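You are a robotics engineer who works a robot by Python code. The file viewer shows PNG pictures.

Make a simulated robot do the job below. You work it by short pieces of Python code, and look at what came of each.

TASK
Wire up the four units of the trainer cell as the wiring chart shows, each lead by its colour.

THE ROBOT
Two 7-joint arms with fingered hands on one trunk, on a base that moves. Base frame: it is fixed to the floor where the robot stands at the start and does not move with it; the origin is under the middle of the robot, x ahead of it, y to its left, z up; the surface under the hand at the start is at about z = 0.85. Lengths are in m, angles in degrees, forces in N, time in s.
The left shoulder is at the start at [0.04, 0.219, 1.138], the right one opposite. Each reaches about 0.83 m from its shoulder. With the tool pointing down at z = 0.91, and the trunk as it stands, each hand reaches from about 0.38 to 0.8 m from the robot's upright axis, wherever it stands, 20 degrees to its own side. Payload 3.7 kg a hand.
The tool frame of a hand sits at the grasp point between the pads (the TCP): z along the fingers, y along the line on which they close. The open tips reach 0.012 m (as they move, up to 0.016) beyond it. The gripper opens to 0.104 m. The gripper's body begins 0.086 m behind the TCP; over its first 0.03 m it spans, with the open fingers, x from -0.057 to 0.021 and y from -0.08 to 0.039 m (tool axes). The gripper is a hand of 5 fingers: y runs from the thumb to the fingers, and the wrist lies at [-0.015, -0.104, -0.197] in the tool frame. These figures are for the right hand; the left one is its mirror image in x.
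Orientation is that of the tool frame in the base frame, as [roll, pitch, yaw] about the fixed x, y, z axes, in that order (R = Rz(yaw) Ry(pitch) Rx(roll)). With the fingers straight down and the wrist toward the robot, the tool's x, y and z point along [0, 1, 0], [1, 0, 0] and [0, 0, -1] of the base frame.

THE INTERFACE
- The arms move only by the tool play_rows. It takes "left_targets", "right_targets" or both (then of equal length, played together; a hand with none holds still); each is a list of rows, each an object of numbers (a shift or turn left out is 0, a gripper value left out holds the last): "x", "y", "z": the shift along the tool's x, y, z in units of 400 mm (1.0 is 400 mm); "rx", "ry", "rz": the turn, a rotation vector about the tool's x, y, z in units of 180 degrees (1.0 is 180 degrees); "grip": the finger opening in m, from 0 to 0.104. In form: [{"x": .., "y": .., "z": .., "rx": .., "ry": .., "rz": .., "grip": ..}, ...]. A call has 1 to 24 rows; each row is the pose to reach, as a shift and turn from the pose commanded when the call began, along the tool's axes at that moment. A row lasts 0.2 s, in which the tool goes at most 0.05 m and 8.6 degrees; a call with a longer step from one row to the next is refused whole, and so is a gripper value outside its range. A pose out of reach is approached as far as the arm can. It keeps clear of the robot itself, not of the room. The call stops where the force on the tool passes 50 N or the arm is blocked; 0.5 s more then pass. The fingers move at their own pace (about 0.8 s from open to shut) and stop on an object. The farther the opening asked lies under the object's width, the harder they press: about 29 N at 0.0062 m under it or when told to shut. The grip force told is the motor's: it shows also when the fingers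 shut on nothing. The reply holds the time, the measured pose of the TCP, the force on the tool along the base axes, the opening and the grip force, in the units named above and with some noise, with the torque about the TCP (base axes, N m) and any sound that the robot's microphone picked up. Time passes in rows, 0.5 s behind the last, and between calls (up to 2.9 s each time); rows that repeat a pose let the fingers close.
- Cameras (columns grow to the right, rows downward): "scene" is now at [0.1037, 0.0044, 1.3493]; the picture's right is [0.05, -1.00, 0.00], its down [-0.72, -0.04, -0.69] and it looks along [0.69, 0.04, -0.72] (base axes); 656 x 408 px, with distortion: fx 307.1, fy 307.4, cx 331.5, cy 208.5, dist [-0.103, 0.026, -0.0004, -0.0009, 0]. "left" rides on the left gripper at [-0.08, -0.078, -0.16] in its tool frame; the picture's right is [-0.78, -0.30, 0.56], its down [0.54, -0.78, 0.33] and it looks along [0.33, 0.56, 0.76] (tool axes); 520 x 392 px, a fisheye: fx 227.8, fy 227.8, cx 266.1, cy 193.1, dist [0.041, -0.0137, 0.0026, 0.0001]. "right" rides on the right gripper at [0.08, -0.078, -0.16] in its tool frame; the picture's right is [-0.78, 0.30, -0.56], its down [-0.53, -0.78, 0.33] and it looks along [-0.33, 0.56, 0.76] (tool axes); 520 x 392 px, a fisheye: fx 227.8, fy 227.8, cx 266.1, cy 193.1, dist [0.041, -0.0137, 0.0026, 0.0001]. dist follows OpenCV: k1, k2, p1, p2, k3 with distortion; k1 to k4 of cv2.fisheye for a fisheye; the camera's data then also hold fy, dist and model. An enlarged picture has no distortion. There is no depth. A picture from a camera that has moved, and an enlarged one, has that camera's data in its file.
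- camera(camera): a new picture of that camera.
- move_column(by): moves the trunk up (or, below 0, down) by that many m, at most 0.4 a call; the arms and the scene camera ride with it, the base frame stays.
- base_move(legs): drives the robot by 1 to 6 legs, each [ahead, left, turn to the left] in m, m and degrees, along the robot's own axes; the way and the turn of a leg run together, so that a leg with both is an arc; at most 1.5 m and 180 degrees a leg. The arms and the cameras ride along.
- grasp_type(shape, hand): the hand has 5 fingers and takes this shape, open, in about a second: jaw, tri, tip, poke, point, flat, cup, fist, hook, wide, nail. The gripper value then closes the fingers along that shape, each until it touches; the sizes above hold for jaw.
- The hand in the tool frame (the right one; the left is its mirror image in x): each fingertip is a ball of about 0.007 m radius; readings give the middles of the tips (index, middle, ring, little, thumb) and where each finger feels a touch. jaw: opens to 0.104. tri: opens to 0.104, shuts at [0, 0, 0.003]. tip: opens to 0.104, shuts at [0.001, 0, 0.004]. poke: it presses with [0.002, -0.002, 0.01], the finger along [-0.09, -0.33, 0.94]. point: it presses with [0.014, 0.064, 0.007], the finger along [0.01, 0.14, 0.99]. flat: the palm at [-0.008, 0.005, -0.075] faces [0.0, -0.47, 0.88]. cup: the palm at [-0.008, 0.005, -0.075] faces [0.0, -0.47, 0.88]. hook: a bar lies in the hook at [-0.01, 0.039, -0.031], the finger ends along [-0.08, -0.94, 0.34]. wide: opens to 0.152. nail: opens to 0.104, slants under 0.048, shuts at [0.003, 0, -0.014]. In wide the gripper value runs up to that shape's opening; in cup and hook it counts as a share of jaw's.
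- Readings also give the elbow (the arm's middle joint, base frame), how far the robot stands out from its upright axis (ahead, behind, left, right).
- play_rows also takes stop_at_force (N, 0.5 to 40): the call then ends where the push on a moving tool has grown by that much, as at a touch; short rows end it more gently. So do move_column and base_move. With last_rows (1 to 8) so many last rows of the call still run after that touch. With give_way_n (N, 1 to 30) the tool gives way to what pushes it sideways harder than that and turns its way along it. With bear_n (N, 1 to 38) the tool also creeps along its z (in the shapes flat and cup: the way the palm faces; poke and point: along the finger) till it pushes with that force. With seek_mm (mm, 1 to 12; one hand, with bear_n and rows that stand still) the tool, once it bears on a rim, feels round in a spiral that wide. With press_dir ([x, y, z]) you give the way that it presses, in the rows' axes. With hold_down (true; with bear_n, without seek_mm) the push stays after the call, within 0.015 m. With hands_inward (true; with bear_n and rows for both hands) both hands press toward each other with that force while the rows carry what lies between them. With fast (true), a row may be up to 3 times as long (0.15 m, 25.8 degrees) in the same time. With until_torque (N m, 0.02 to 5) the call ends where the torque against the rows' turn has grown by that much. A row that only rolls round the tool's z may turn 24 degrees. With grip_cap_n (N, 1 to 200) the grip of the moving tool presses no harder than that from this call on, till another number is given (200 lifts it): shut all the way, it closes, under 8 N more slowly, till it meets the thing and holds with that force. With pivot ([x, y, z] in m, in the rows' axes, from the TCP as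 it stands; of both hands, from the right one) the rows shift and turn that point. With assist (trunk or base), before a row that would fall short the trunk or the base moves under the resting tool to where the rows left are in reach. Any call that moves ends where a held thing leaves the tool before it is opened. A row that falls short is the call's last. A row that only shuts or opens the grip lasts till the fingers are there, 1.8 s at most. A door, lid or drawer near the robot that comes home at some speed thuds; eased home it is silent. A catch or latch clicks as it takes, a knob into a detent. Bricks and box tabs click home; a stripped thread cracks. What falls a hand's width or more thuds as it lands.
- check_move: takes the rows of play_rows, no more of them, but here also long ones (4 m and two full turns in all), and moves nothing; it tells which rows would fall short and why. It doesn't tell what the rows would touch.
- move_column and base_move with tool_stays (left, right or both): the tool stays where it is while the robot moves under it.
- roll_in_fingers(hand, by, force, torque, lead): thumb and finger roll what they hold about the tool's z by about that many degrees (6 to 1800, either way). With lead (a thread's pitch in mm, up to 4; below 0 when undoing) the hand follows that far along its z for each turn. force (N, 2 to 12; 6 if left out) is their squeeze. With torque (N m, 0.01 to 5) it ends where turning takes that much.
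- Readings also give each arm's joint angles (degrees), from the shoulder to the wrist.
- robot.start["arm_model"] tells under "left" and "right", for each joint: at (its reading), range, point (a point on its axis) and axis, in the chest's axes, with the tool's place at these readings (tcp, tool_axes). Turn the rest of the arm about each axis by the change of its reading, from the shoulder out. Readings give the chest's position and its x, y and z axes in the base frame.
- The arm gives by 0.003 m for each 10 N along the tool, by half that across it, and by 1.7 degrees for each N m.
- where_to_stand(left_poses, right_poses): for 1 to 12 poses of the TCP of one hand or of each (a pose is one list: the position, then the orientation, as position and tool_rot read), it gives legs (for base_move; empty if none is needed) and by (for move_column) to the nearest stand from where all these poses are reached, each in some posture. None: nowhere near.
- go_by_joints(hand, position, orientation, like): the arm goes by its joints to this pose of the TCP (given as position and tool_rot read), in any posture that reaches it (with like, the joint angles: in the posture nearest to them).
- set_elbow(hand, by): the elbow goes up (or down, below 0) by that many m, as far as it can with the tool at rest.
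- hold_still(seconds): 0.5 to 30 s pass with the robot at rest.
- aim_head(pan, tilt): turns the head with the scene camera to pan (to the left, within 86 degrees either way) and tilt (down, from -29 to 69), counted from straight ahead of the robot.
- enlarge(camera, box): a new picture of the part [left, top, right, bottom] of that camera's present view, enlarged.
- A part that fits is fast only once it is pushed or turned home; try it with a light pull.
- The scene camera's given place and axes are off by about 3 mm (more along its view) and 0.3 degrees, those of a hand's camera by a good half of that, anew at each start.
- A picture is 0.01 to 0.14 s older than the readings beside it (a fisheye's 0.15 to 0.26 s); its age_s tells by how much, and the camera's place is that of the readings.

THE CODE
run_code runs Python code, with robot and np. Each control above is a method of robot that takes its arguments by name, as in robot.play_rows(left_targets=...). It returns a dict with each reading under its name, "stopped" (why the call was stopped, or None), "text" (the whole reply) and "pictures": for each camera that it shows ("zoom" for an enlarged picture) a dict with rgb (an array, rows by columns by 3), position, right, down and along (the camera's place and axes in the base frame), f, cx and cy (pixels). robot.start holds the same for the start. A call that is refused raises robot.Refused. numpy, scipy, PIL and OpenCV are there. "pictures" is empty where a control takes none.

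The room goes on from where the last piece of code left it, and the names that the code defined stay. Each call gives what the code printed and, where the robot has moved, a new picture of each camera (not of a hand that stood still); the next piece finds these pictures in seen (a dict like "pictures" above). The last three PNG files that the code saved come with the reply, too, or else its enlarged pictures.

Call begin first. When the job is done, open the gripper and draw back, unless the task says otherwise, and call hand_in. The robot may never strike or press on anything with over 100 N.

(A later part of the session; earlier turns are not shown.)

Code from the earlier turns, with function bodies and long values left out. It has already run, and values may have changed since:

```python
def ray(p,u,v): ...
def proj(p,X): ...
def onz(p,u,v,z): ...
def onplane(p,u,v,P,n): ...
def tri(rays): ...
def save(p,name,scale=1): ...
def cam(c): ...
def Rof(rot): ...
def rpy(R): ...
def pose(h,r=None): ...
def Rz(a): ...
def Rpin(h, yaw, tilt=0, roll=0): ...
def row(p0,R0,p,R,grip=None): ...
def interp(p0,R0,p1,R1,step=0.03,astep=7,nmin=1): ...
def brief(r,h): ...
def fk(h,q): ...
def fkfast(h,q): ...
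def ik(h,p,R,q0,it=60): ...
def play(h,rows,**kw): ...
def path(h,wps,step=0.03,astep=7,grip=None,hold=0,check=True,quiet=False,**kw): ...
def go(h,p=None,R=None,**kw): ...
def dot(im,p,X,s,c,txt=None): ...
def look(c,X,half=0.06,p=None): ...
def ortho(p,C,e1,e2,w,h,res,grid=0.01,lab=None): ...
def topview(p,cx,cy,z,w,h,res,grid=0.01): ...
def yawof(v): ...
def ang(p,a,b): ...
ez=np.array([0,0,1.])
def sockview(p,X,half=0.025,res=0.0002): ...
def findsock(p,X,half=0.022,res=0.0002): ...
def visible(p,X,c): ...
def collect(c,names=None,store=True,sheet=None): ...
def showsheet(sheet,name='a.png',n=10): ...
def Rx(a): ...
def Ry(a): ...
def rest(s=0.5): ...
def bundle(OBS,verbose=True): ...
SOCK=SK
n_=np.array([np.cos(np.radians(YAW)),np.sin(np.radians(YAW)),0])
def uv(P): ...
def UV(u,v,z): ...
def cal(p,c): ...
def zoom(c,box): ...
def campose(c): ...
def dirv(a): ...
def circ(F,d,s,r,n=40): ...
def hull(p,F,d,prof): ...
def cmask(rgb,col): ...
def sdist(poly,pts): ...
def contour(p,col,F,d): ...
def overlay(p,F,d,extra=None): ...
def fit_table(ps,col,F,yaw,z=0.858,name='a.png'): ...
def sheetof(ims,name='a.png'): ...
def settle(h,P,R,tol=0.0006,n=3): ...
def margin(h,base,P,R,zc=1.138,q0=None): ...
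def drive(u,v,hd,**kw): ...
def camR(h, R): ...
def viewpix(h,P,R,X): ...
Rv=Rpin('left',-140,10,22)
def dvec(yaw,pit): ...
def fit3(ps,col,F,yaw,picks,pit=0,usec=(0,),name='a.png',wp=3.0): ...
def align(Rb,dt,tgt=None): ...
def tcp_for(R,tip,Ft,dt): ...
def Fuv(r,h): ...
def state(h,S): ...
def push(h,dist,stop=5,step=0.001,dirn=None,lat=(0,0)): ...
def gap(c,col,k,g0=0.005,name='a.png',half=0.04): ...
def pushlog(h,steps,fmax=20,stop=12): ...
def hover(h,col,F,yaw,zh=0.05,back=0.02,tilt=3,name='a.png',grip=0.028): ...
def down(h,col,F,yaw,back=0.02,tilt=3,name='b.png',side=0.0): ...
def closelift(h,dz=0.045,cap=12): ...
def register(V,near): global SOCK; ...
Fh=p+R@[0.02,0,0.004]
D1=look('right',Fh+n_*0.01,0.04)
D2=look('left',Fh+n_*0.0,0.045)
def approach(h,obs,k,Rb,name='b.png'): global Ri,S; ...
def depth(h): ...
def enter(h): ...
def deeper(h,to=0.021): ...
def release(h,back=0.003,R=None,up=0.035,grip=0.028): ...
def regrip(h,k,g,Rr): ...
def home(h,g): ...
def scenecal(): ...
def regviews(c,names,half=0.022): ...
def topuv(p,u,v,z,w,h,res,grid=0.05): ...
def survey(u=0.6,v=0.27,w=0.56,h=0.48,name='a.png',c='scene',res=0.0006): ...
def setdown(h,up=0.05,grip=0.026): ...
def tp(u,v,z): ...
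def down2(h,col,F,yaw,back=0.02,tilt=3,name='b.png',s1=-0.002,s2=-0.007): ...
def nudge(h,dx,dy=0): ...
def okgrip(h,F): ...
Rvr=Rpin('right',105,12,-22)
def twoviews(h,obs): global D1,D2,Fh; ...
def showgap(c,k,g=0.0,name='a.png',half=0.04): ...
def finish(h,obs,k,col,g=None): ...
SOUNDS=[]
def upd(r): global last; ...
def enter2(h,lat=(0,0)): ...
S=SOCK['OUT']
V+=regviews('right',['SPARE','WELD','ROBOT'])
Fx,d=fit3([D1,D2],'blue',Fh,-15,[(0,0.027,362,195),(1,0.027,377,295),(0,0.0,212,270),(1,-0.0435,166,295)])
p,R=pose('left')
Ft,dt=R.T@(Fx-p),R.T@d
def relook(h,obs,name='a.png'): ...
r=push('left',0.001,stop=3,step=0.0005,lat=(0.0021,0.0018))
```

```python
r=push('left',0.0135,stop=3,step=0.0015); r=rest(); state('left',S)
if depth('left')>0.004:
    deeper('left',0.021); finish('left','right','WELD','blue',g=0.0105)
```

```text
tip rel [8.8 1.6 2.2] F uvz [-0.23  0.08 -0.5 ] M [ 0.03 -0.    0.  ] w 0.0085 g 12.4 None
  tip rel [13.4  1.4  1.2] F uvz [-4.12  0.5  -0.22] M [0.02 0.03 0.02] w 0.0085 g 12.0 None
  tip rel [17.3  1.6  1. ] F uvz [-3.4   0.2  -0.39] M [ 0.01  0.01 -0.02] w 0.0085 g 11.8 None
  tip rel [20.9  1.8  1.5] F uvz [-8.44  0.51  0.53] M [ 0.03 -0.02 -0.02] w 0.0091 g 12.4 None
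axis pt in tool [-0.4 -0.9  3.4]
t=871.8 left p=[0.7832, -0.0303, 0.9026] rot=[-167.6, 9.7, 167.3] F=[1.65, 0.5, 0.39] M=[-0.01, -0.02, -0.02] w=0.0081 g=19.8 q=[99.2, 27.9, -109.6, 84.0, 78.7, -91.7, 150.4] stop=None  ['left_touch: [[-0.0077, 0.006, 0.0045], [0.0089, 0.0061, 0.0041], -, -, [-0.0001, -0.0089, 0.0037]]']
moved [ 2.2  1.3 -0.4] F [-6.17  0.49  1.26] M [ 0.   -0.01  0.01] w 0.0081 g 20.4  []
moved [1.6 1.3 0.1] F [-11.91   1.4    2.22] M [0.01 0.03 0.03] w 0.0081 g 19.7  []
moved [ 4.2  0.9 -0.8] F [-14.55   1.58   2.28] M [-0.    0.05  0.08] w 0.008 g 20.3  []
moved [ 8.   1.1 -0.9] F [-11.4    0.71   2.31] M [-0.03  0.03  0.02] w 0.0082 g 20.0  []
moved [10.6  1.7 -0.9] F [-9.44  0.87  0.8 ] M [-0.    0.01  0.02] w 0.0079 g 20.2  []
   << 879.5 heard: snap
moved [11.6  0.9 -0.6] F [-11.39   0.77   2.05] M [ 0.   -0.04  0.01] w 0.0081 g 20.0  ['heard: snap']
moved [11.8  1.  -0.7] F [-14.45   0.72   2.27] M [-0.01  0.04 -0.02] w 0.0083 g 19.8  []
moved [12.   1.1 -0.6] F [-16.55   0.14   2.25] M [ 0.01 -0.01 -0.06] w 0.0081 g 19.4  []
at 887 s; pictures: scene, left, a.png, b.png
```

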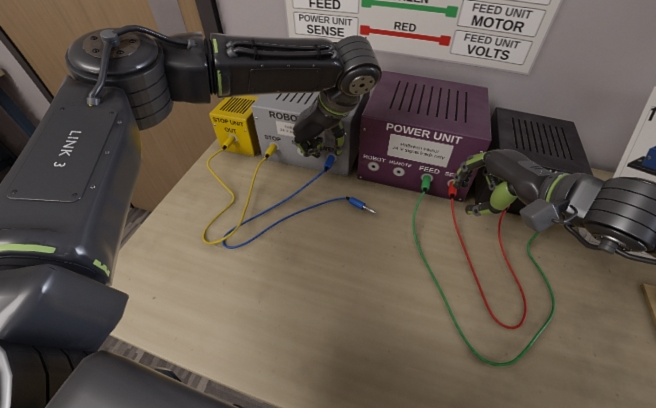

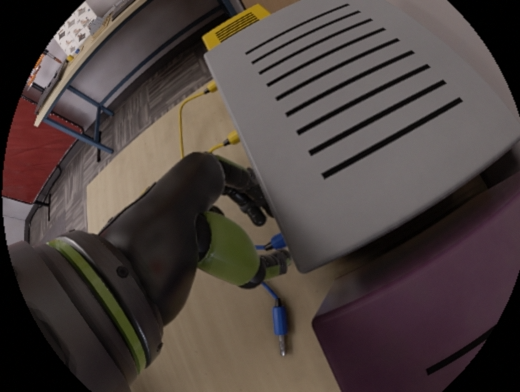

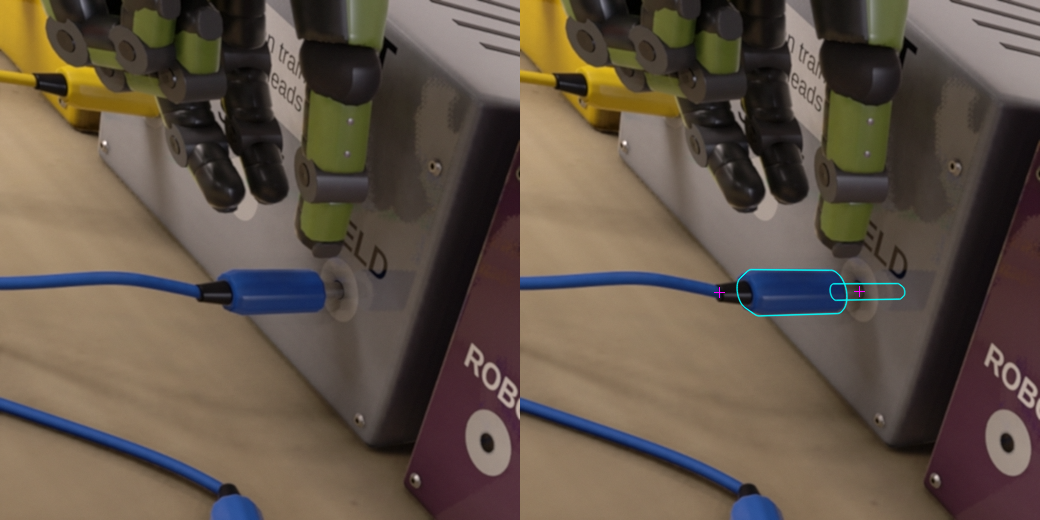

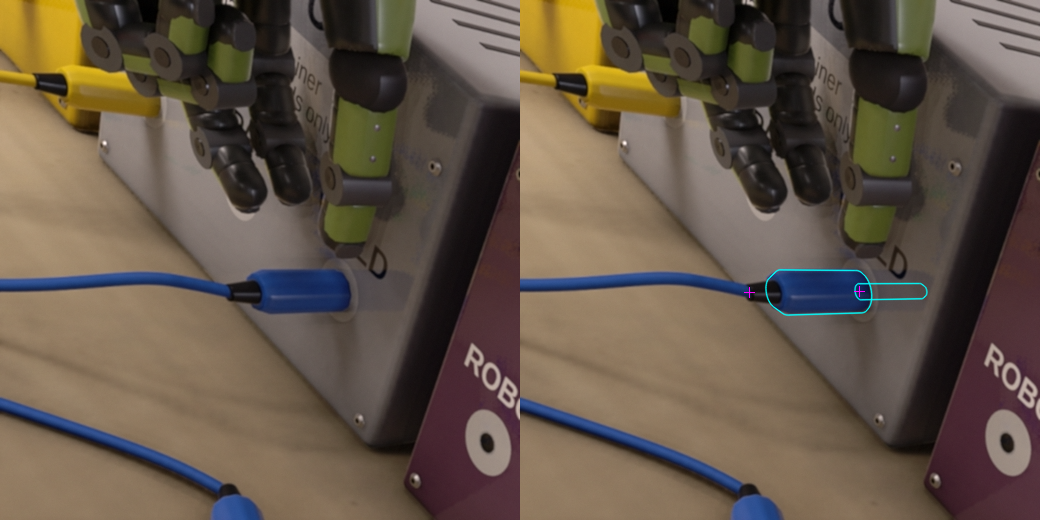

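```python
p,R=pose('left')
r=path('right',[(UV(0.66,-0.18,1.08),Rpin('right',95,8,-12))])
r=path('left',[(p-n_*0.06+ez*0.04,None),(UV(0.69,0.17,0.99),Rpin('left',-110,3))])
r=drive(0.2,-0.10,-15); rest()
V=regviews('left',['SPARE','ROBOT','REMOTE'])
sc=campose('scene'); 
survey(0.65,0.15,0.5,0.34,name='a.png')
z=look('left',UV(0.73,0.085,0.858),0.07); F,yw=fit_table([z],'blue',UV(0.722,0.075,0.858),-125,name='b.png'); print(uv(F))
```

```text
t=889.6 right p=[0.5877, -0.3473, 1.0793] rot=[168.0, -8.0, 96.4] F=[0.0, -0.6, 0.2] M=[-0.01, -0.02, 0.01] w=0.0305 g=0.1 q=[106.5, 64.3, -86.5, 125.8, -103.3, 60.2, -129.2] stop=None  
t=893.4 left p=[0.712, -0.0129, 0.9914] rot=[-179.8, 3.0, 70.1] F=[0.8, -0.5, -0.1] M=[0.02, -0.01, 0.0] w=0.03 g=0.1 q=[112.8, 55.4, -108.6, 117.8, 69.8, -63.1, 65.2] stop=None  
base [ 0.1982 -0.1041] -14.9 None chest z 1.1424
fit blue [ 0.7117 -0.1139  0.858 ] yaw -123.6 inliers 0.78
[0.7169 0.0742 0.858 ]
at 896 s; pictures: scene, right, left, a.png, b.png
```

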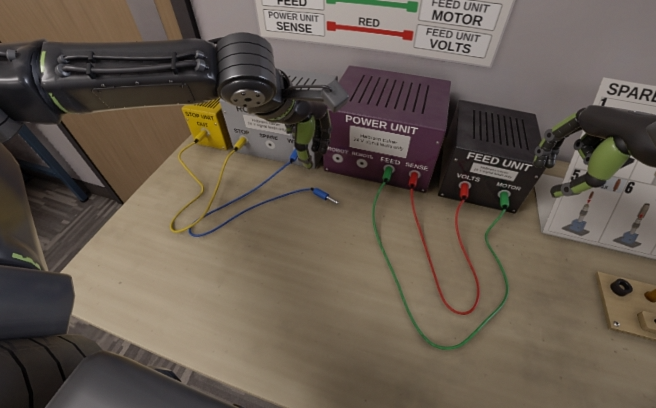

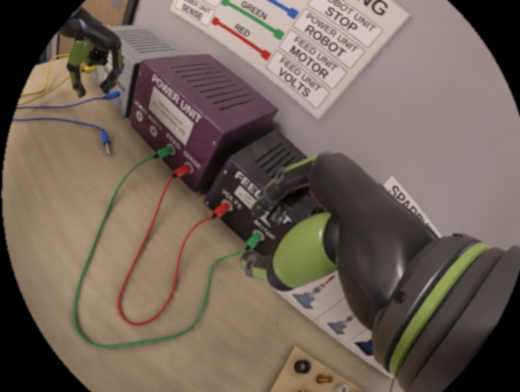

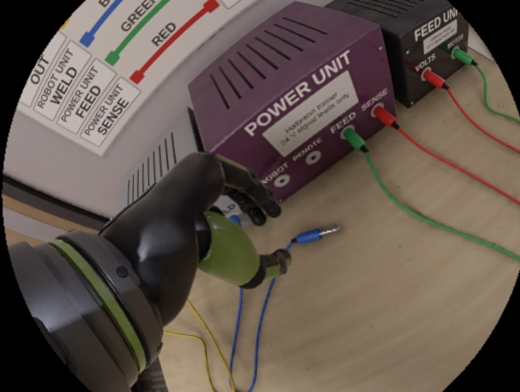

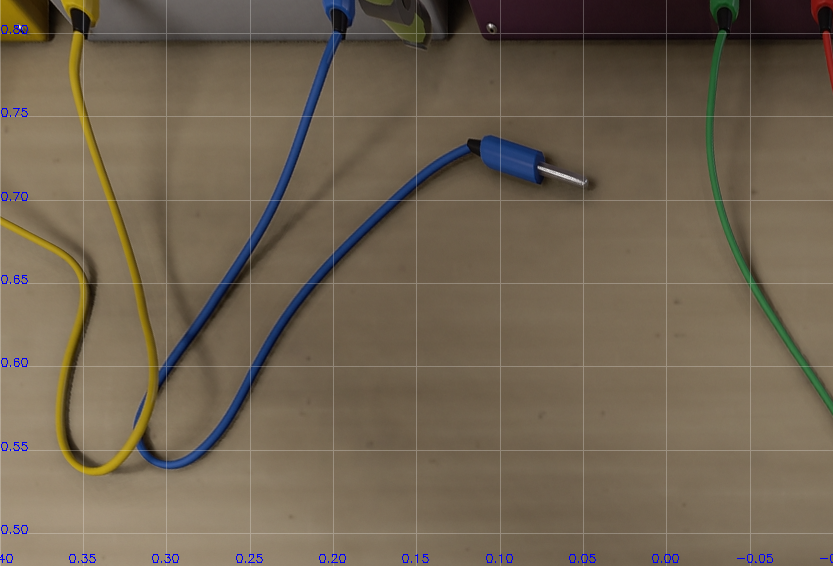

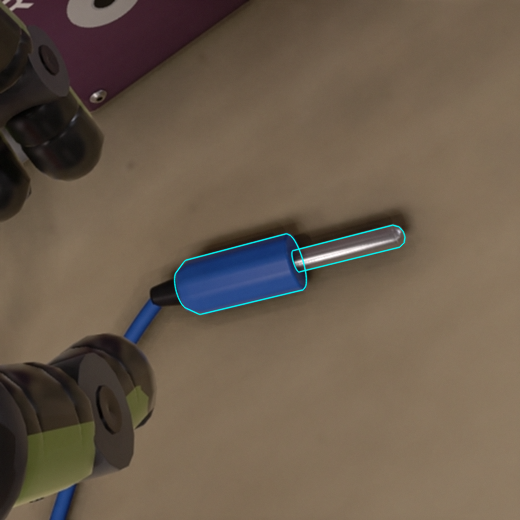

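```python
G=F-dirv(yw)*0.02; G[2]=0.863
r=go('left',G+ez*0.075-n_*0.01,Rpin('left',yw+2,3),grip=0.026,hold=1)
r=go('left',G+ez*0.025,Rpin('left',yw+2,3),step=0.005,stop_at_force=3)
if not r['stopped']:
    F,yw=down('left','blue',F,yw+2,side=-0.001,back=0.0195)
    print(okgrip('left',F))
    if okgrip('left',F):
        r=closelift('left',dz=0.015)
        if r.get('left_touch') and not r['stopped']:
            r=path('left',[(UV(0.68,0.05,0.90),Rpin('left',-105,3)),(UV(0.67,0.04,0.95),Rpin('left',-55,3))],step=0.012,astep=5); rest()
            V+=regviews('left',['SPARE','ROBOT','REMOTE'])
            r=path('left',[(UV(0.68,0.07,0.94),Rpin('left',-20,3,-10)),(SOCK['ROBOT']-n_*0.10+ez*0.005,Rpin('left',-15,3,-12))],step=0.012,astep=5)
            r=path('right',[(UV(0.69,-0.195,0.975),Rvr)]); rest(1.0)
            V+=regviews('right',['SPARE','ROBOT','REMOTE']); register(V,'ROBOT')
            twoviews('left','right')
```

```text
t=896.6 left p=[0.7153, -0.0961, 0.9372] rot=[179.7, 3.2, 58.3] F=[0.3, -0.4, -0.2] M=[-0.02, 0.0, -0.01] w=0.0258 g=0.1 q=[104.5, 55.4, -110.0, 110.4, 69.6, -49.7, 49.0] stop=None  
t=899.0 left p=[0.721, -0.0963, 0.8868] rot=[-179.7, 2.9, 58.4] F=[0.1, -0.3, 1.1] M=[-0.05, -0.03, -0.01] w=0.0265 g=0.1 q=[99.2, 53.5, -112.9, 107.7, 63.1, -44.7, 52.1] stop=None  
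fit blue [ 0.71   -0.1125  0.858 ] yaw -121.6 inliers 0.62
t=902.7 left p=[0.7228, -0.0965, 0.863] rot=[179.5, 3.0, 58.3] F=[0.11, -0.19, 3.34] M=[0.06, 0.1, 0.01] w=0.0247 g=0.0 q=[95.2, 53.2, -112.8, 106.5, 58.3, -42.0, 54.4] stop=None  ['left_touch: [-, -, -, -, [-0.0037, -0.0246, 0.0117]]']
fit blue [ 0.711  -0.1115  0.858 ] yaw -123.6 inliers 0.62
front in tool mm [-18.7  -2.3   6. ] dyaw -1.9
True
t=904.5 left p=[0.7215, -0.0963, 0.8625] rot=[179.5, 3.0, 58.4] F=[0.55, 0.11, 2.43] M=[0.01, -0.03, 0.05] w=0.0128 g=11.5 q=[95.1, 53.3, -112.8, 106.8, 58.0, -42.2, 54.7] stop=None  ['left_touch: [[-0.0075, 0.0078, 0.004], [0.0089, 0.008, 0.0041], -, -, [0.0001, -0.0082, 0.0038]]']
[[-0.0081, 0.0128, 0.0044], [0.0103, 0.0126, 0.0032], [0.0242, -0.0063, -0.0631], [0.0361, -0.0067, -0.0687], [-0.0002, -0.0126, 0.0031]]
t=905.9 left p=[0.7227, -0.0958, 0.8755] rot=[179.6, 3.0, 58.3] F=[-0.06, -0.01, -0.14] M=[-0.02, -0.01, 0.01] w=0.0126 g=11.8 q=[96.8, 53.8, -112.1, 107.4, 60.4, -43.6, 53.1] stop=None  ['left_touch: [[-0.008, 0.0076, 0.0042], [0.0079, 0.0073, 0.0045], -, -, [-0.0001, -0.0083, 0.0034]]']
t=909.8 left p=[0.6567, -0.1352, 0.9504] rot=[-180.0, 2.6, 125.1] F=[-0.4, 0.2, -0.2] M=[0.03, -0.01, 0.0] w=0.0114 g=12.2 q=[101.1, 30.2, -102.4, 113.2, 66.9, -103.2, 131.7] stop=None  ['left_touch: [[-0.0081, 0.0082, 0.0046], [0.0091, 0.0084, 0.0034], -, -, [0.0015, -0.0084, 0.0042]]']
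t=913.0 left p=[0.6924, -0.1068, 0.9044] rot=[-167.9, 3.0, 165.8] F=[0.0, 0.4, 0.1] M=[0.0, -0.01, 0.01] w=0.0108 g=12.0 q=[99.1, 30.6, -106.8, 95.1, 83.5, -98.3, 154.7] stop=None  ['left_touch: [[-0.0081, 0.0075, 0.005], [0.0077, 0.0085, 0.0043], -, -, [0.0004, -0.0067, 0.0037]]']
t=915.2 right p=[0.6135, -0.3672, 0.9773] rot=[157.8, -11.1, 109.5] F=[0.4, 0.6, -0.4] M=[0.01, 0.01, -0.03] w=0.0305 g=0.2 q=[86.0, 58.4, -90.9, 122.3, -130.1, 34.9, -124.6] stop=None  
shift u,v,z,yaw [ 0.43 -0.69  0.88 -0.15] res [('l', 'ROBOT', 1.0), ('l', 'REMOTE', 0.9), ('l', 'SPARE', 0.5), ('l', 'ROBOT', 0.5), ('l', 'REMOTE', 0.8), ('r', 'ROBOT', 1.0), ('r', 'REMOTE', 1.2)]
at 916 s; pictures: scene, right, left, a.png, b.png
```

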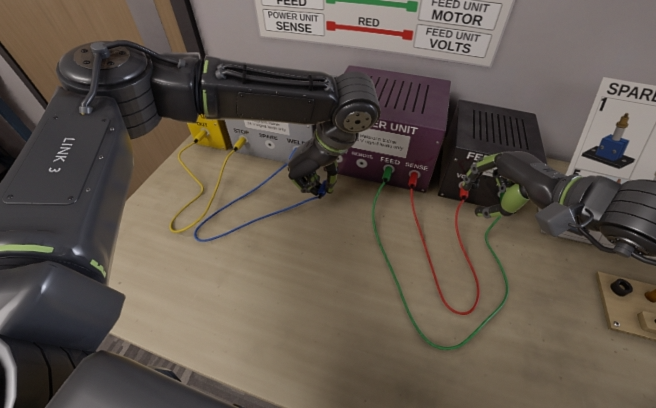

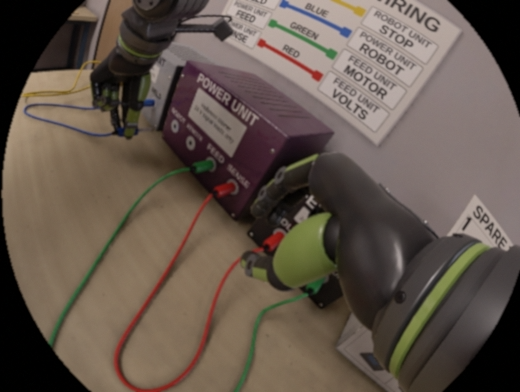

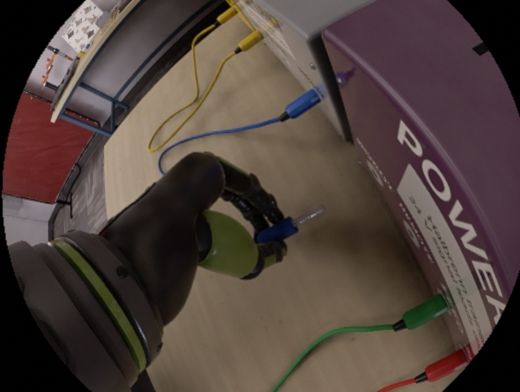

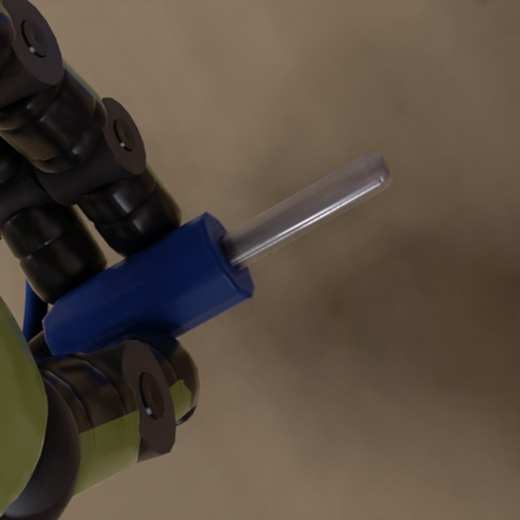

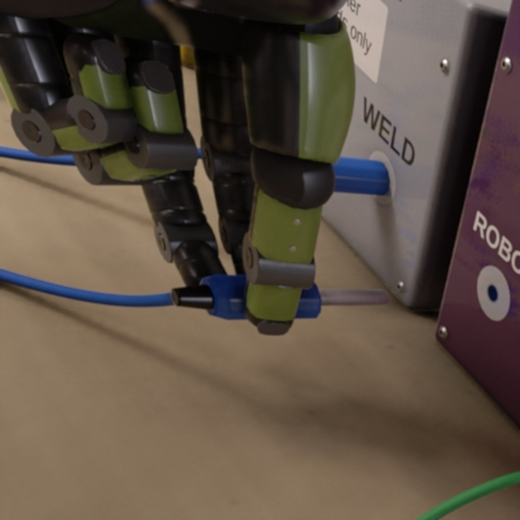

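```python
Fx,d=fit3([D1,D2],'blue',Fh,-15,[(0,0.027,372,173),(1,0.027,380,297),(0,0.0,228,251),(1,-0.0435,175,297)])
p,R=pose('left'); Ft,dt=R.T@(Fx-p),R.T@d; print(Ft,dt)
z,z2=approach('left','right','ROBOT',Rpin('left',-15,3,-12))
```

```text
front uv [0.7179 0.0766 0.8998] tip uv [0.7479 0.0768 0.8995] yaw -14.7 pitch -0.7 pick res mm [0.31   0.3233 0.47   0.2067]
[-0.0214  0.0015  0.0057] [-0.9979  0.0047  0.0644]
  tip rel [-2.9  0.5  0.9] F uvz [-0.18 -0.23  0.1 ] M [ 0.03 -0.06  0.  ] w 0.0122 g 11.9 None
  q [97.8, 26.7, -106.2, 83.8, 81.5, -96.9, 147.6]
at 920 s; pictures: scene, left, a.png, b.png
```

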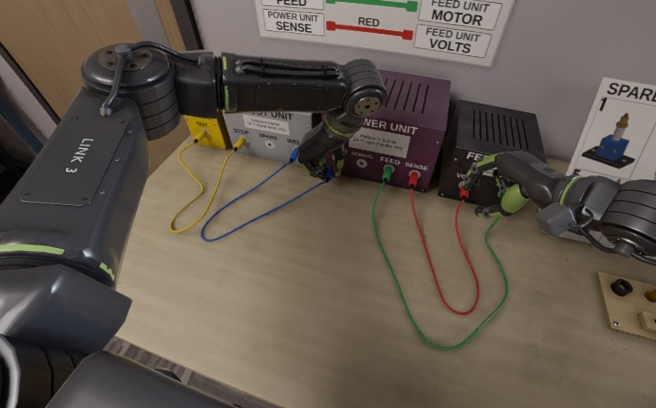

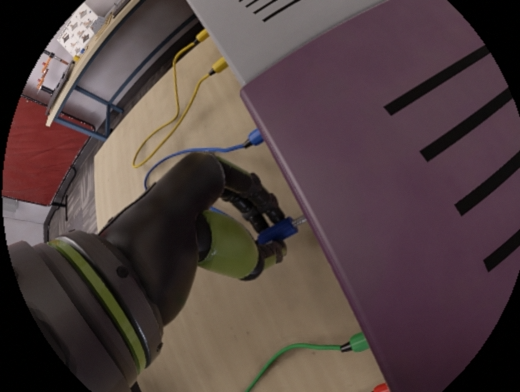

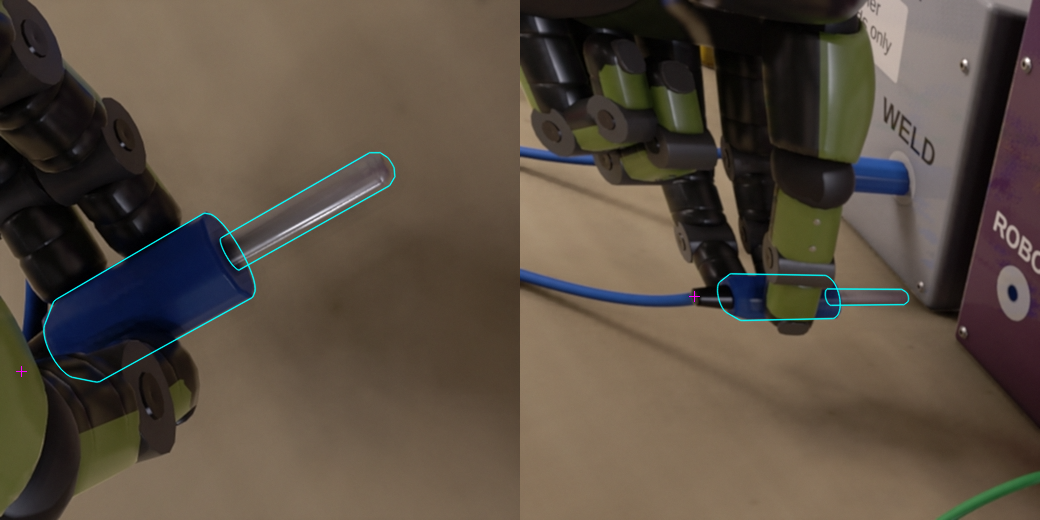

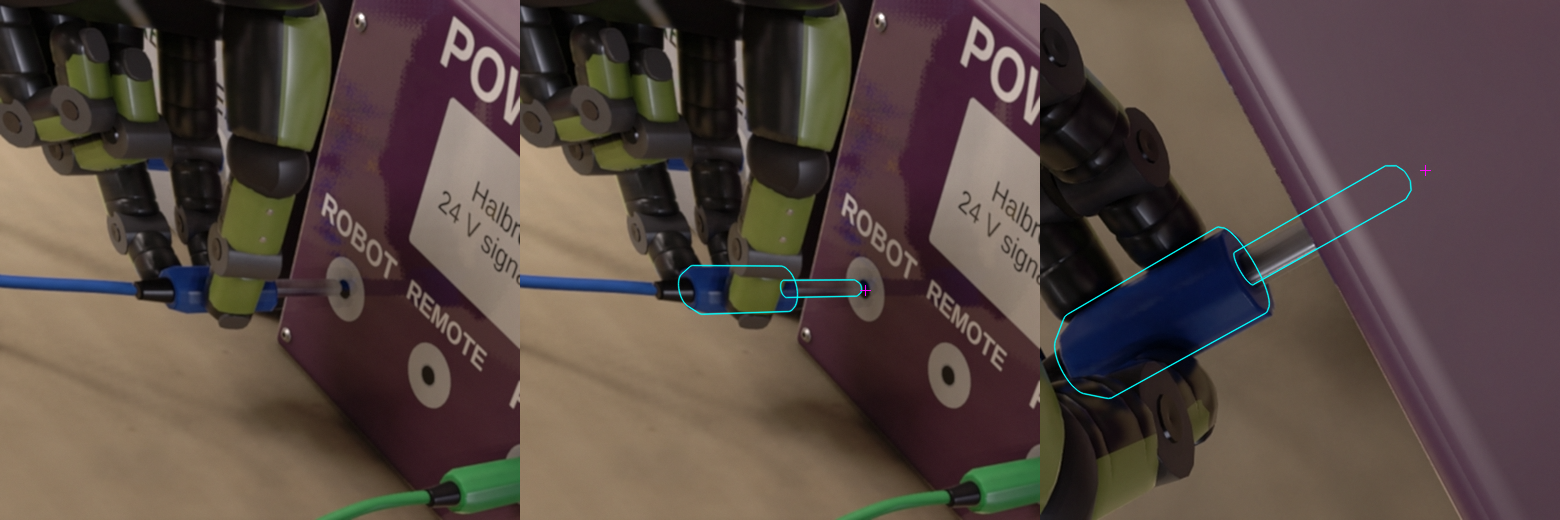

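```python
r=push('left',0.012,stop=3,step=0.0015); r=rest(); state('left',S)
if depth('left')>0.004:
    deeper('left',0.021); finish('left','right','ROBOT','blue',g=0.0105)
```

```text
tip rel [ 9.3 -0.4  0.5] F uvz [-1.62  0.98 -0.62] M [0.   0.03 0.03] w 0.0116 g 12.0 None
  tip rel [12.3  1.1  2.8] F uvz [-4.63  1.74 -0.82] M [0.02 0.03 0.08] w 0.0116 g 11.8 None
  tip rel [18.   0.3  0.7] F uvz [-3.94  1.95 -0.9 ] M [0.04 0.02 0.02] w 0.0131 g 12.2 None
  tip rel [20.5  1.   0.9] F uvz [-6.69  1.2  -0.79] M [-0.01 -0.    0.03] w 0.0113 g 11.6 None
axis pt in tool [-0.3  0.2  3.9]
t=938.3 left p=[0.7582, -0.1236, 0.9042] rot=[-168.0, 10.0, 167.4] F=[1.08, 0.04, -0.33] M=[-0.01, 0.0, 0.0] w=0.0109 g=19.8 q=[97.0, 25.9, -106.9, 82.7, 77.0, -93.7, 151.4] stop=None  ['left_touch: [[-0.0096, 0.0082, 0.0035], [0.0101, 0.0085, 0.0022], -, -, [0.0005, -0.0077, 0.003]]']
moved [ 2.2  0.2 -1.3] F [-6.8   1.24  0.8 ] M [0.03 0.03 0.04] w 0.011 g 20.0  []
moved [ 7.1 -0.6  0.9] F [-8.53  2.01  0.13] M [0.01 0.   0.04] w 0.0101 g 20.3  []
moved [ 7.3  1.4 -0.6] F [-8.6   1.21  0.99] M [0.03 0.02 0.07] w 0.0101 g 19.8  []
moved [10.   1.6  0.8] F [-9.39  1.36  0.88] M [0.04 0.02 0.03] w 0.0097 g 20.5  []
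moved [11.6  0.8  0.8] F [-8.97  0.92  1.09] M [ 0.03 -0.03  0.04] w 0.0097 g 20.1  []
   << 946.4 heard: snap
moved [13.1 -0.2  0.3] F [-9.61  1.62  0.05] M [0.01 0.05 0.01] w 0.0098 g 19.6  ['heard: snap']
moved [13.7  1.8 -0.1] F [-10.26   1.84   1.47] M [0.   0.02 0.01] w 0.0098 g 19.8  []
moved [14.2  2.   0.1] F [-12.6    1.28   0.54] M [ 0.03 -0.   -0.03] w 0.0098 g 19.9  []
moved [14.6  1.   0.8] F [-16.07   0.5    0.26] M [ 0.05  0.   -0.05] w 0.0099 g 19.7  []
at 957 s; pictures: scene, left, a.png, b.png
```

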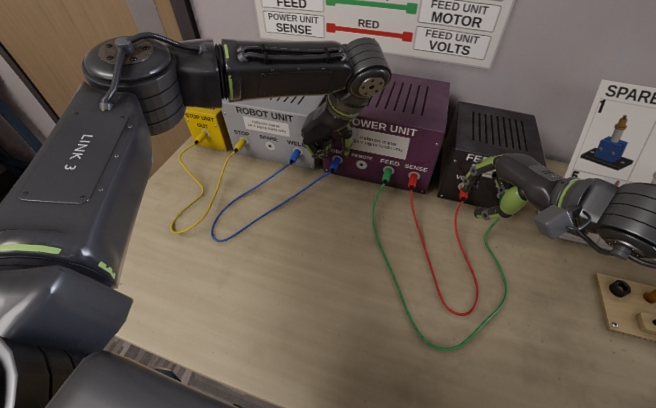

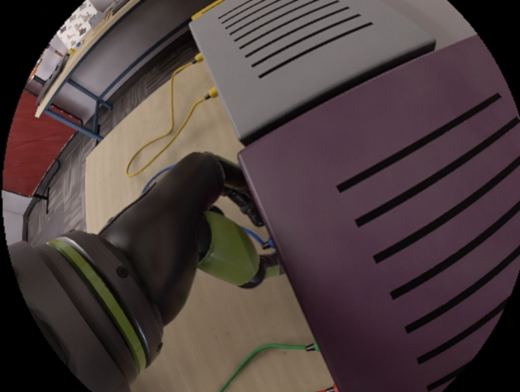

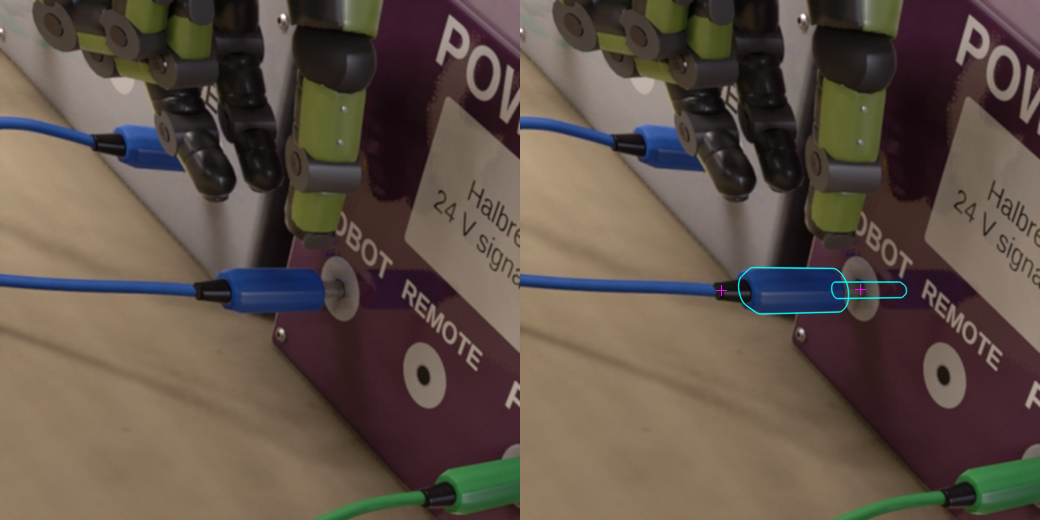

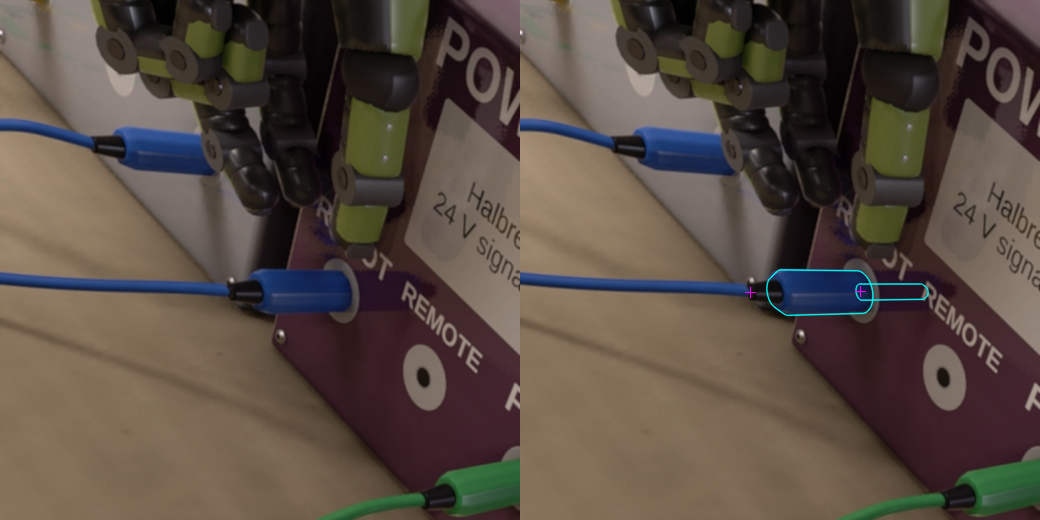

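```python
for h in ('left','right'):
    p,R=pose(h); print(h,uv(p),R.round(2))
print(Rv.round(2),Rvr.round(2))
```

```text
left [0.777  0.0763 0.9376] [[-0.96  0.25  0.12]
 [ 0.22  0.94 -0.25]
 [-0.17 -0.21 -0.96]]
right [ 0.6881 -0.1966  0.9758] [[-0.33  0.9   0.3 ]
 [ 0.92  0.24  0.3 ]
 [ 0.19  0.37 -0.91]]
[[ 0.8   0.6   0.1 ]
 [ 0.58 -0.71 -0.39]
 [-0.16  0.37 -0.91]] [[-0.33  0.9   0.3 ]
 [ 0.92  0.24  0.3 ]
 [ 0.19  0.37 -0.91]]
at 957 s; pictures: none, as the robot has not moved
```

```python
Rr=Rpin('left',-15,10,-12)
r=path('left',[(UV(0.755,0.078,0.975),None),(UV(0.70,0.15,1.0),Rr)],step=0.02,hold=1); rest()
zs=[]
for k in ('ROBOT','FEED','SENSE','WELD'):
    S=SOCK[k]; z=look('right',S-n_*0.018,0.04); zs.append(z['rgb'].astype(np.uint8))
sheetof(zs[:2],'a.png'); sheetof(zs[2:],'b.png')
print(SOUNDS)
```

```text
t=959.2 left p=[0.7129, -0.0342, 1.0011] rot=[-167.9, 9.8, 167.2] F=[-0.1, -0.3, -0.4] M=[-0.02, 0.0, 0.05] w=0.0281 g=0.1 q=[108.3, 44.1, -102.2, 102.5, 81.6, -104.4, 149.0] stop=None  
[(642.6, 'heard: snap'), (733.1, 'heard: snap'), (879.5, 'heard: snap'), (946.4, 'heard: snap')]
at 960 s; pictures: scene, left, a.png, b.png
```

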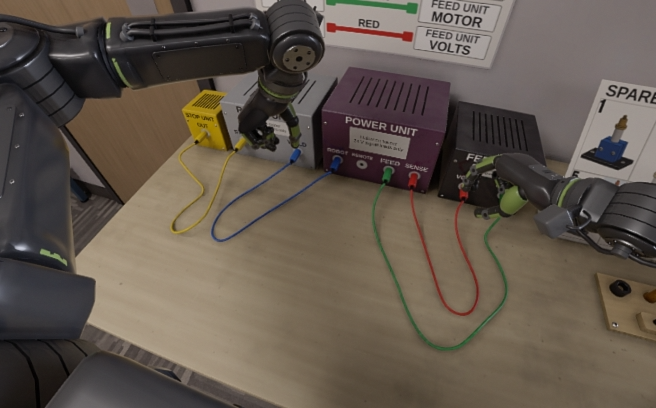

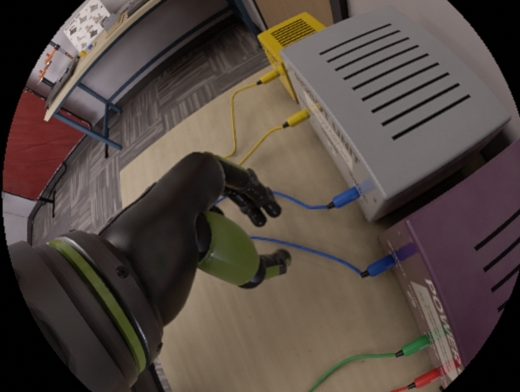

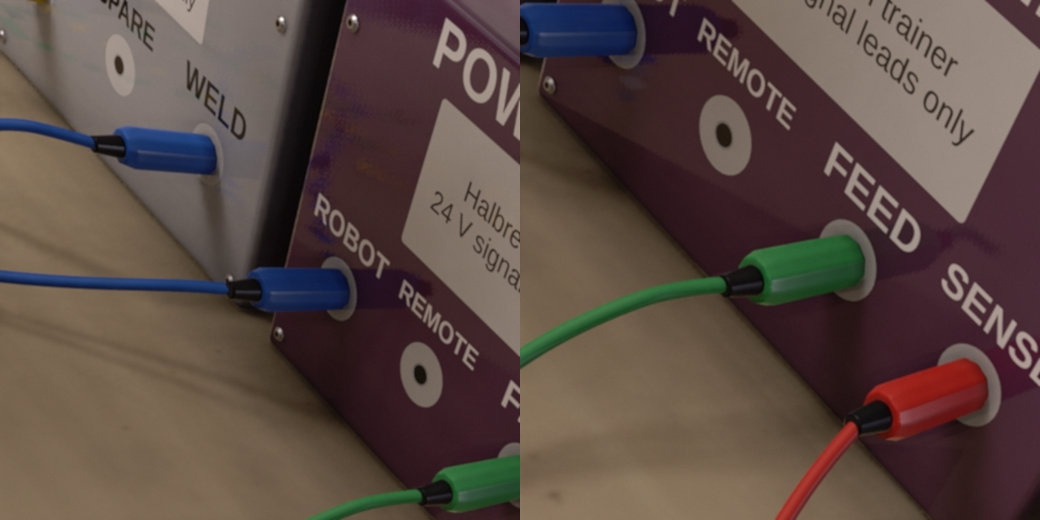

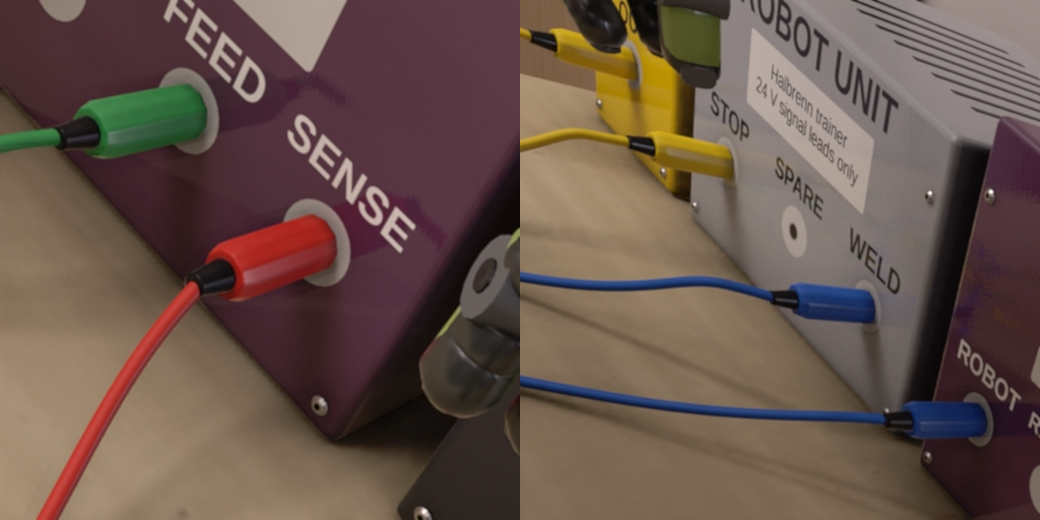

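```python
r=go('right',UV(0.68,-0.12,0.99),Rvr,step=0.02,hold=1,quiet=True); rest()
r=drive(0.198,0.115,-15)
for h in ('left','right'): print(h,uv(pose(h)[0]))
r=go('right',UV(0.70,0.14,0.965),Rvr,step=0.02,hold=1); rest(0.8)
showgap('right','OUT',0.0,'a.png'); showgap('right','STOP',0.0,'b.png')
```

```text
base [0.2007 0.117 ] -15.0 None chest z 1.1454
left [0.7006 0.3717 1.0008]
right [0.6847 0.1016 0.9862]
t=965.3 right p=[0.7095, -0.0472, 0.9665] rot=[157.4, -11.1, 109.6] F=[-0.3, 0.5, 0.6] M=[0.0, 0.0, 0.01] w=0.0305 g=0.0 q=[80.2, 37.1, -86.9, 116.2, -144.6, 47.2, -110.8] stop=None
at 966 s; pictures: scene, right, left, a.png, b.png
```

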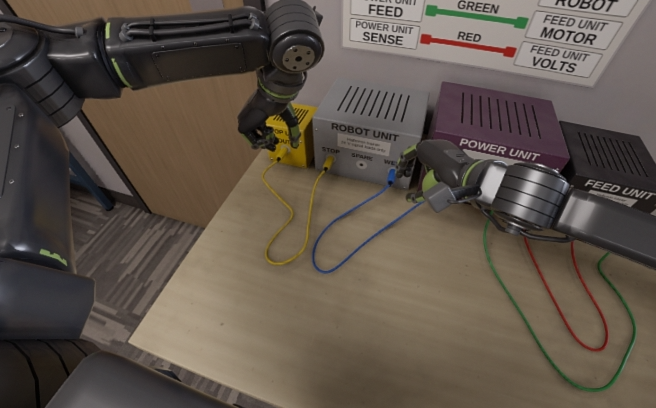

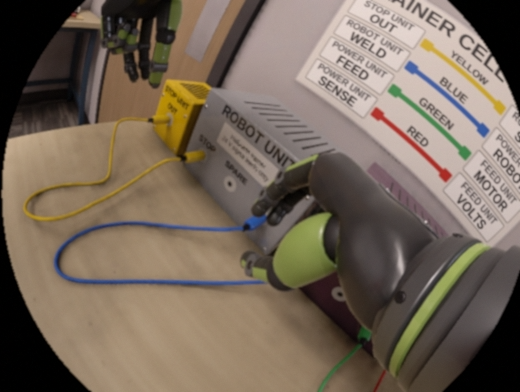

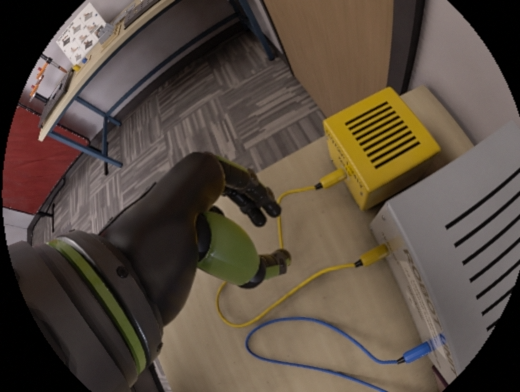

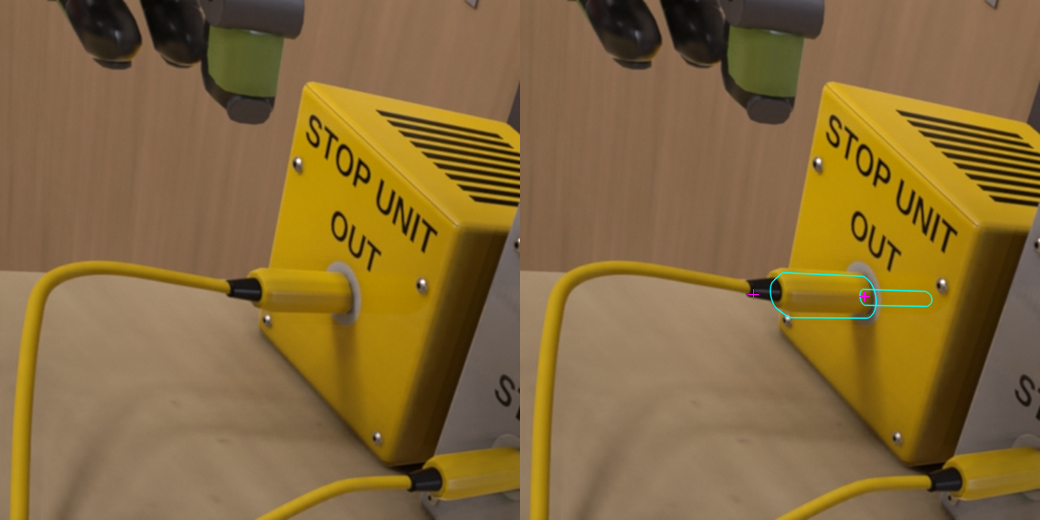

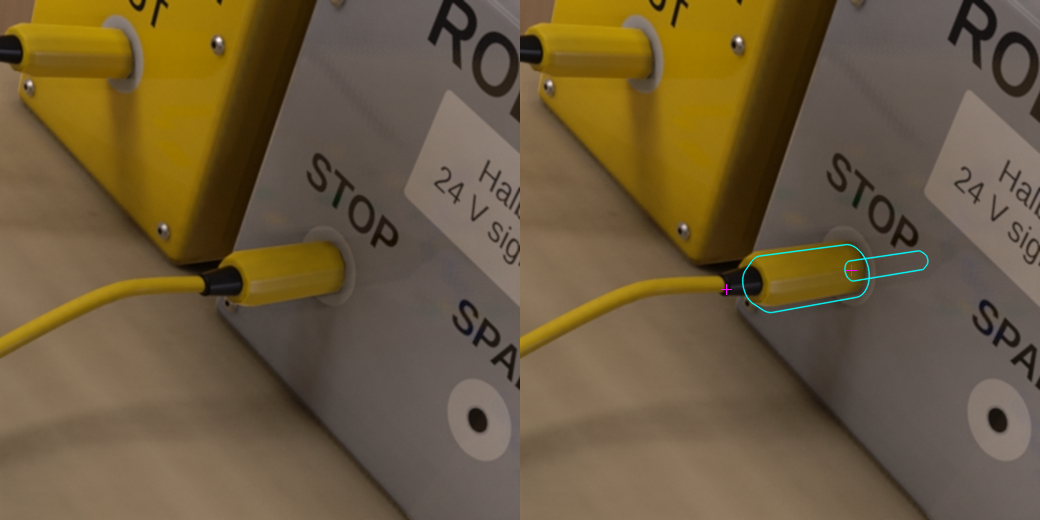

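```python
Rr=Rpin('left',-15,10,-12); S=SOCK['OUT']
r=path('left',[(S-n_*0.04+ez*0.07,Rr),(S-n_*0.026+ez*0.04,Rr)],step=0.015,hold=1); rest()
r=regrip('left','OUT',0.0005,Rr); t=r.get('left_touch')
showgap('right','OUT',0.0,'a.png')
if t and t[0] and t[1] and t[4]:
    pushlog('left',[0.002]*6,fmax=13)
    showgap('right','OUT',0.0,'b.png')
```

```text
t=968.8 left p=[0.856, 0.2099, 0.9392] rot=[-167.9, 9.8, 167.1] F=[-0.2, -0.1, 0.2] M=[0.0, -0.02, 0.01] w=0.0281 g=0.1 q=[100.2, 42.2, -105.4, 84.3, 73.8, -92.9, 136.1] stop=None  
axis pt in tool [-0.3 -0.9  3.2]
t=974.8 left p=[0.8583, 0.2082, 0.903] rot=[-167.9, 9.8, 167.2] F=[0.2, 0.8, -0.3] M=[0.01, -0.03, -0.02] w=0.0097 g=20.0 q=[96.0, 41.4, -105.9, 82.9, 71.4, -89.6, 137.4] stop=None  ['left_touch: [[-0.0087, 0.0076, 0.0046], [0.0089, 0.0063, 0.0031], -, -, [0.0002, -0.0082, 0.0032]]']
moved [ 0.3 -0.2 -0.2] F [-3.41  2.04  0.99] M [ 0.04 -0.05  0.07] w 0.0097 g 19.7  []
moved [1.  0.1 0.7] F [-9.13  1.87  1.24] M [-0.01  0.02  0.04] w 0.0098 g 20.3  []
moved [ 1.5 -0.2  0.6] F [-9.75  2.76  2.1 ] M [ 0.05 -0.02  0.02] w 0.0099 g 20.1  []
moved [3.1 0.  1.1] F [-11.98   2.36   1.01] M [-0.   -0.03 -0.01] w 0.0107 g 20.4  []
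moved [ 4.1  0.5 -1.9] F [-16.16   2.     2.44] M [0.02 0.03 0.01] w 0.0108 g 19.7  []
at 981 s; pictures: scene, left, a.png, b.png
```

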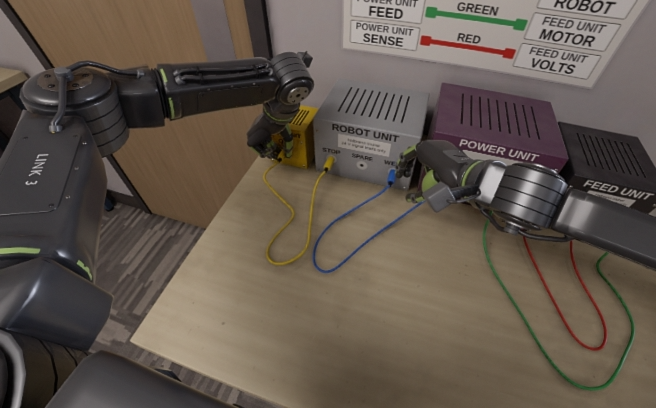

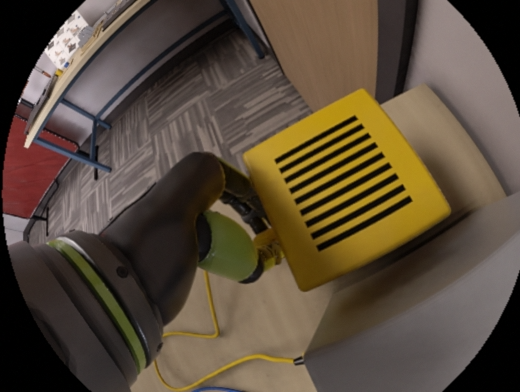

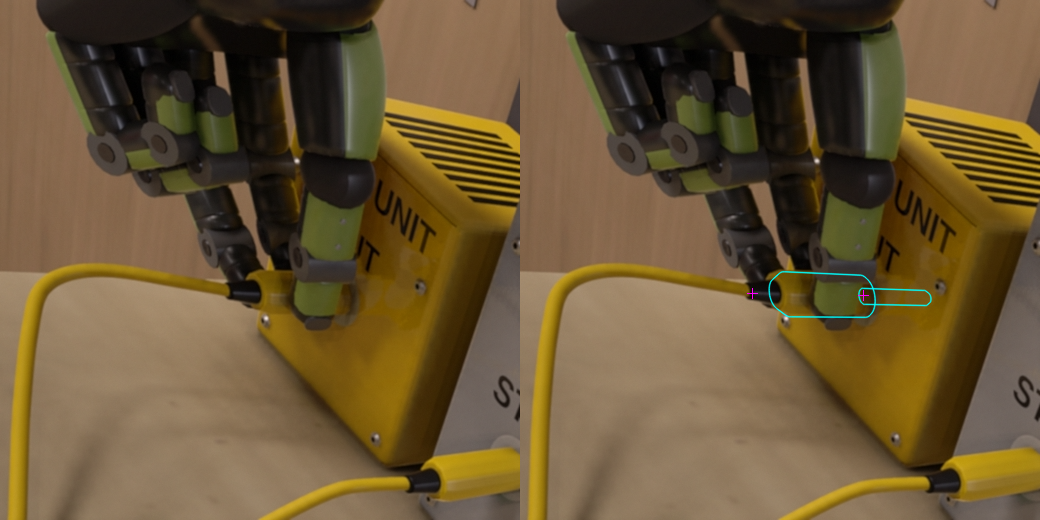

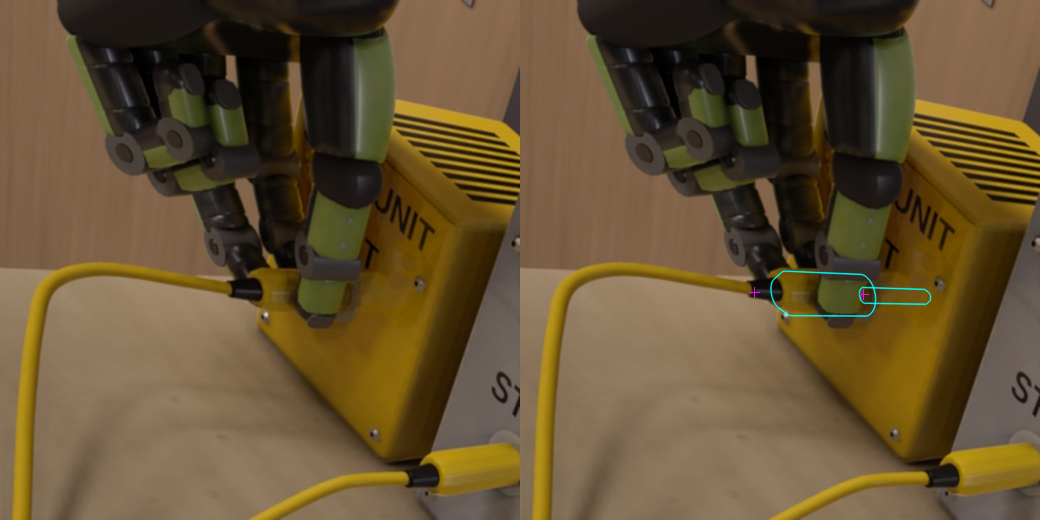

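```python
release('left',0.004)
showgap('right','OUT',0.0,'a.png')
r=path('left',[(UV(0.745,0.415,0.975),None),(UV(0.69,0.36,1.0),None)],step=0.02,hold=1); rest()
RrR=Rpin('right',-15,10,12); S=SOCK['SENSE']
r=path('right',[(UV(0.68,0.05,0.99),None),(UV(0.70,-0.096,0.98),RrR)],step=0.025,hold=1); rest()
r=go('left',UV(0.69,0.17,0.97),Rv,step=0.025,hold=1); rest(0.8)
showgap('left','SENSE',0.0,'b.png')
```

```text
t=988.8 left p=[0.76, 0.1715, 1.001] rot=[-168.0, 9.8, 167.2] F=[0.3, -0.1, 0.2] M=[0.01, 0.0, 0.0] w=0.0293 g=0.1 q=[107.5, 43.8, -101.4, 105.0, 81.9, -105.1, 152.0] stop=None  
t=994.5 right p=[0.6506, -0.273, 0.9788] rot=[-167.7, -9.6, -17.0] F=[0.4, 0.0, 0.4] M=[-0.01, -0.01, -0.03] w=0.0305 g=0.0 q=[101.0, 38.5, -96.8, 101.8, -101.0, 106.5, -26.0] stop=None  
t=1000.0 left p=[0.7101, -0.0145, 0.969] rot=[157.4, 9.4, 36.2] F=[0.5, 0.1, 0.3] M=[0.01, -0.03, -0.01] w=0.0293 g=0.1 q=[105.2, 48.1, -117.0, 120.1, 32.5, -25.8, 80.0] stop=None
at 1001 s; pictures: scene, right, left, a.png, b.png
```

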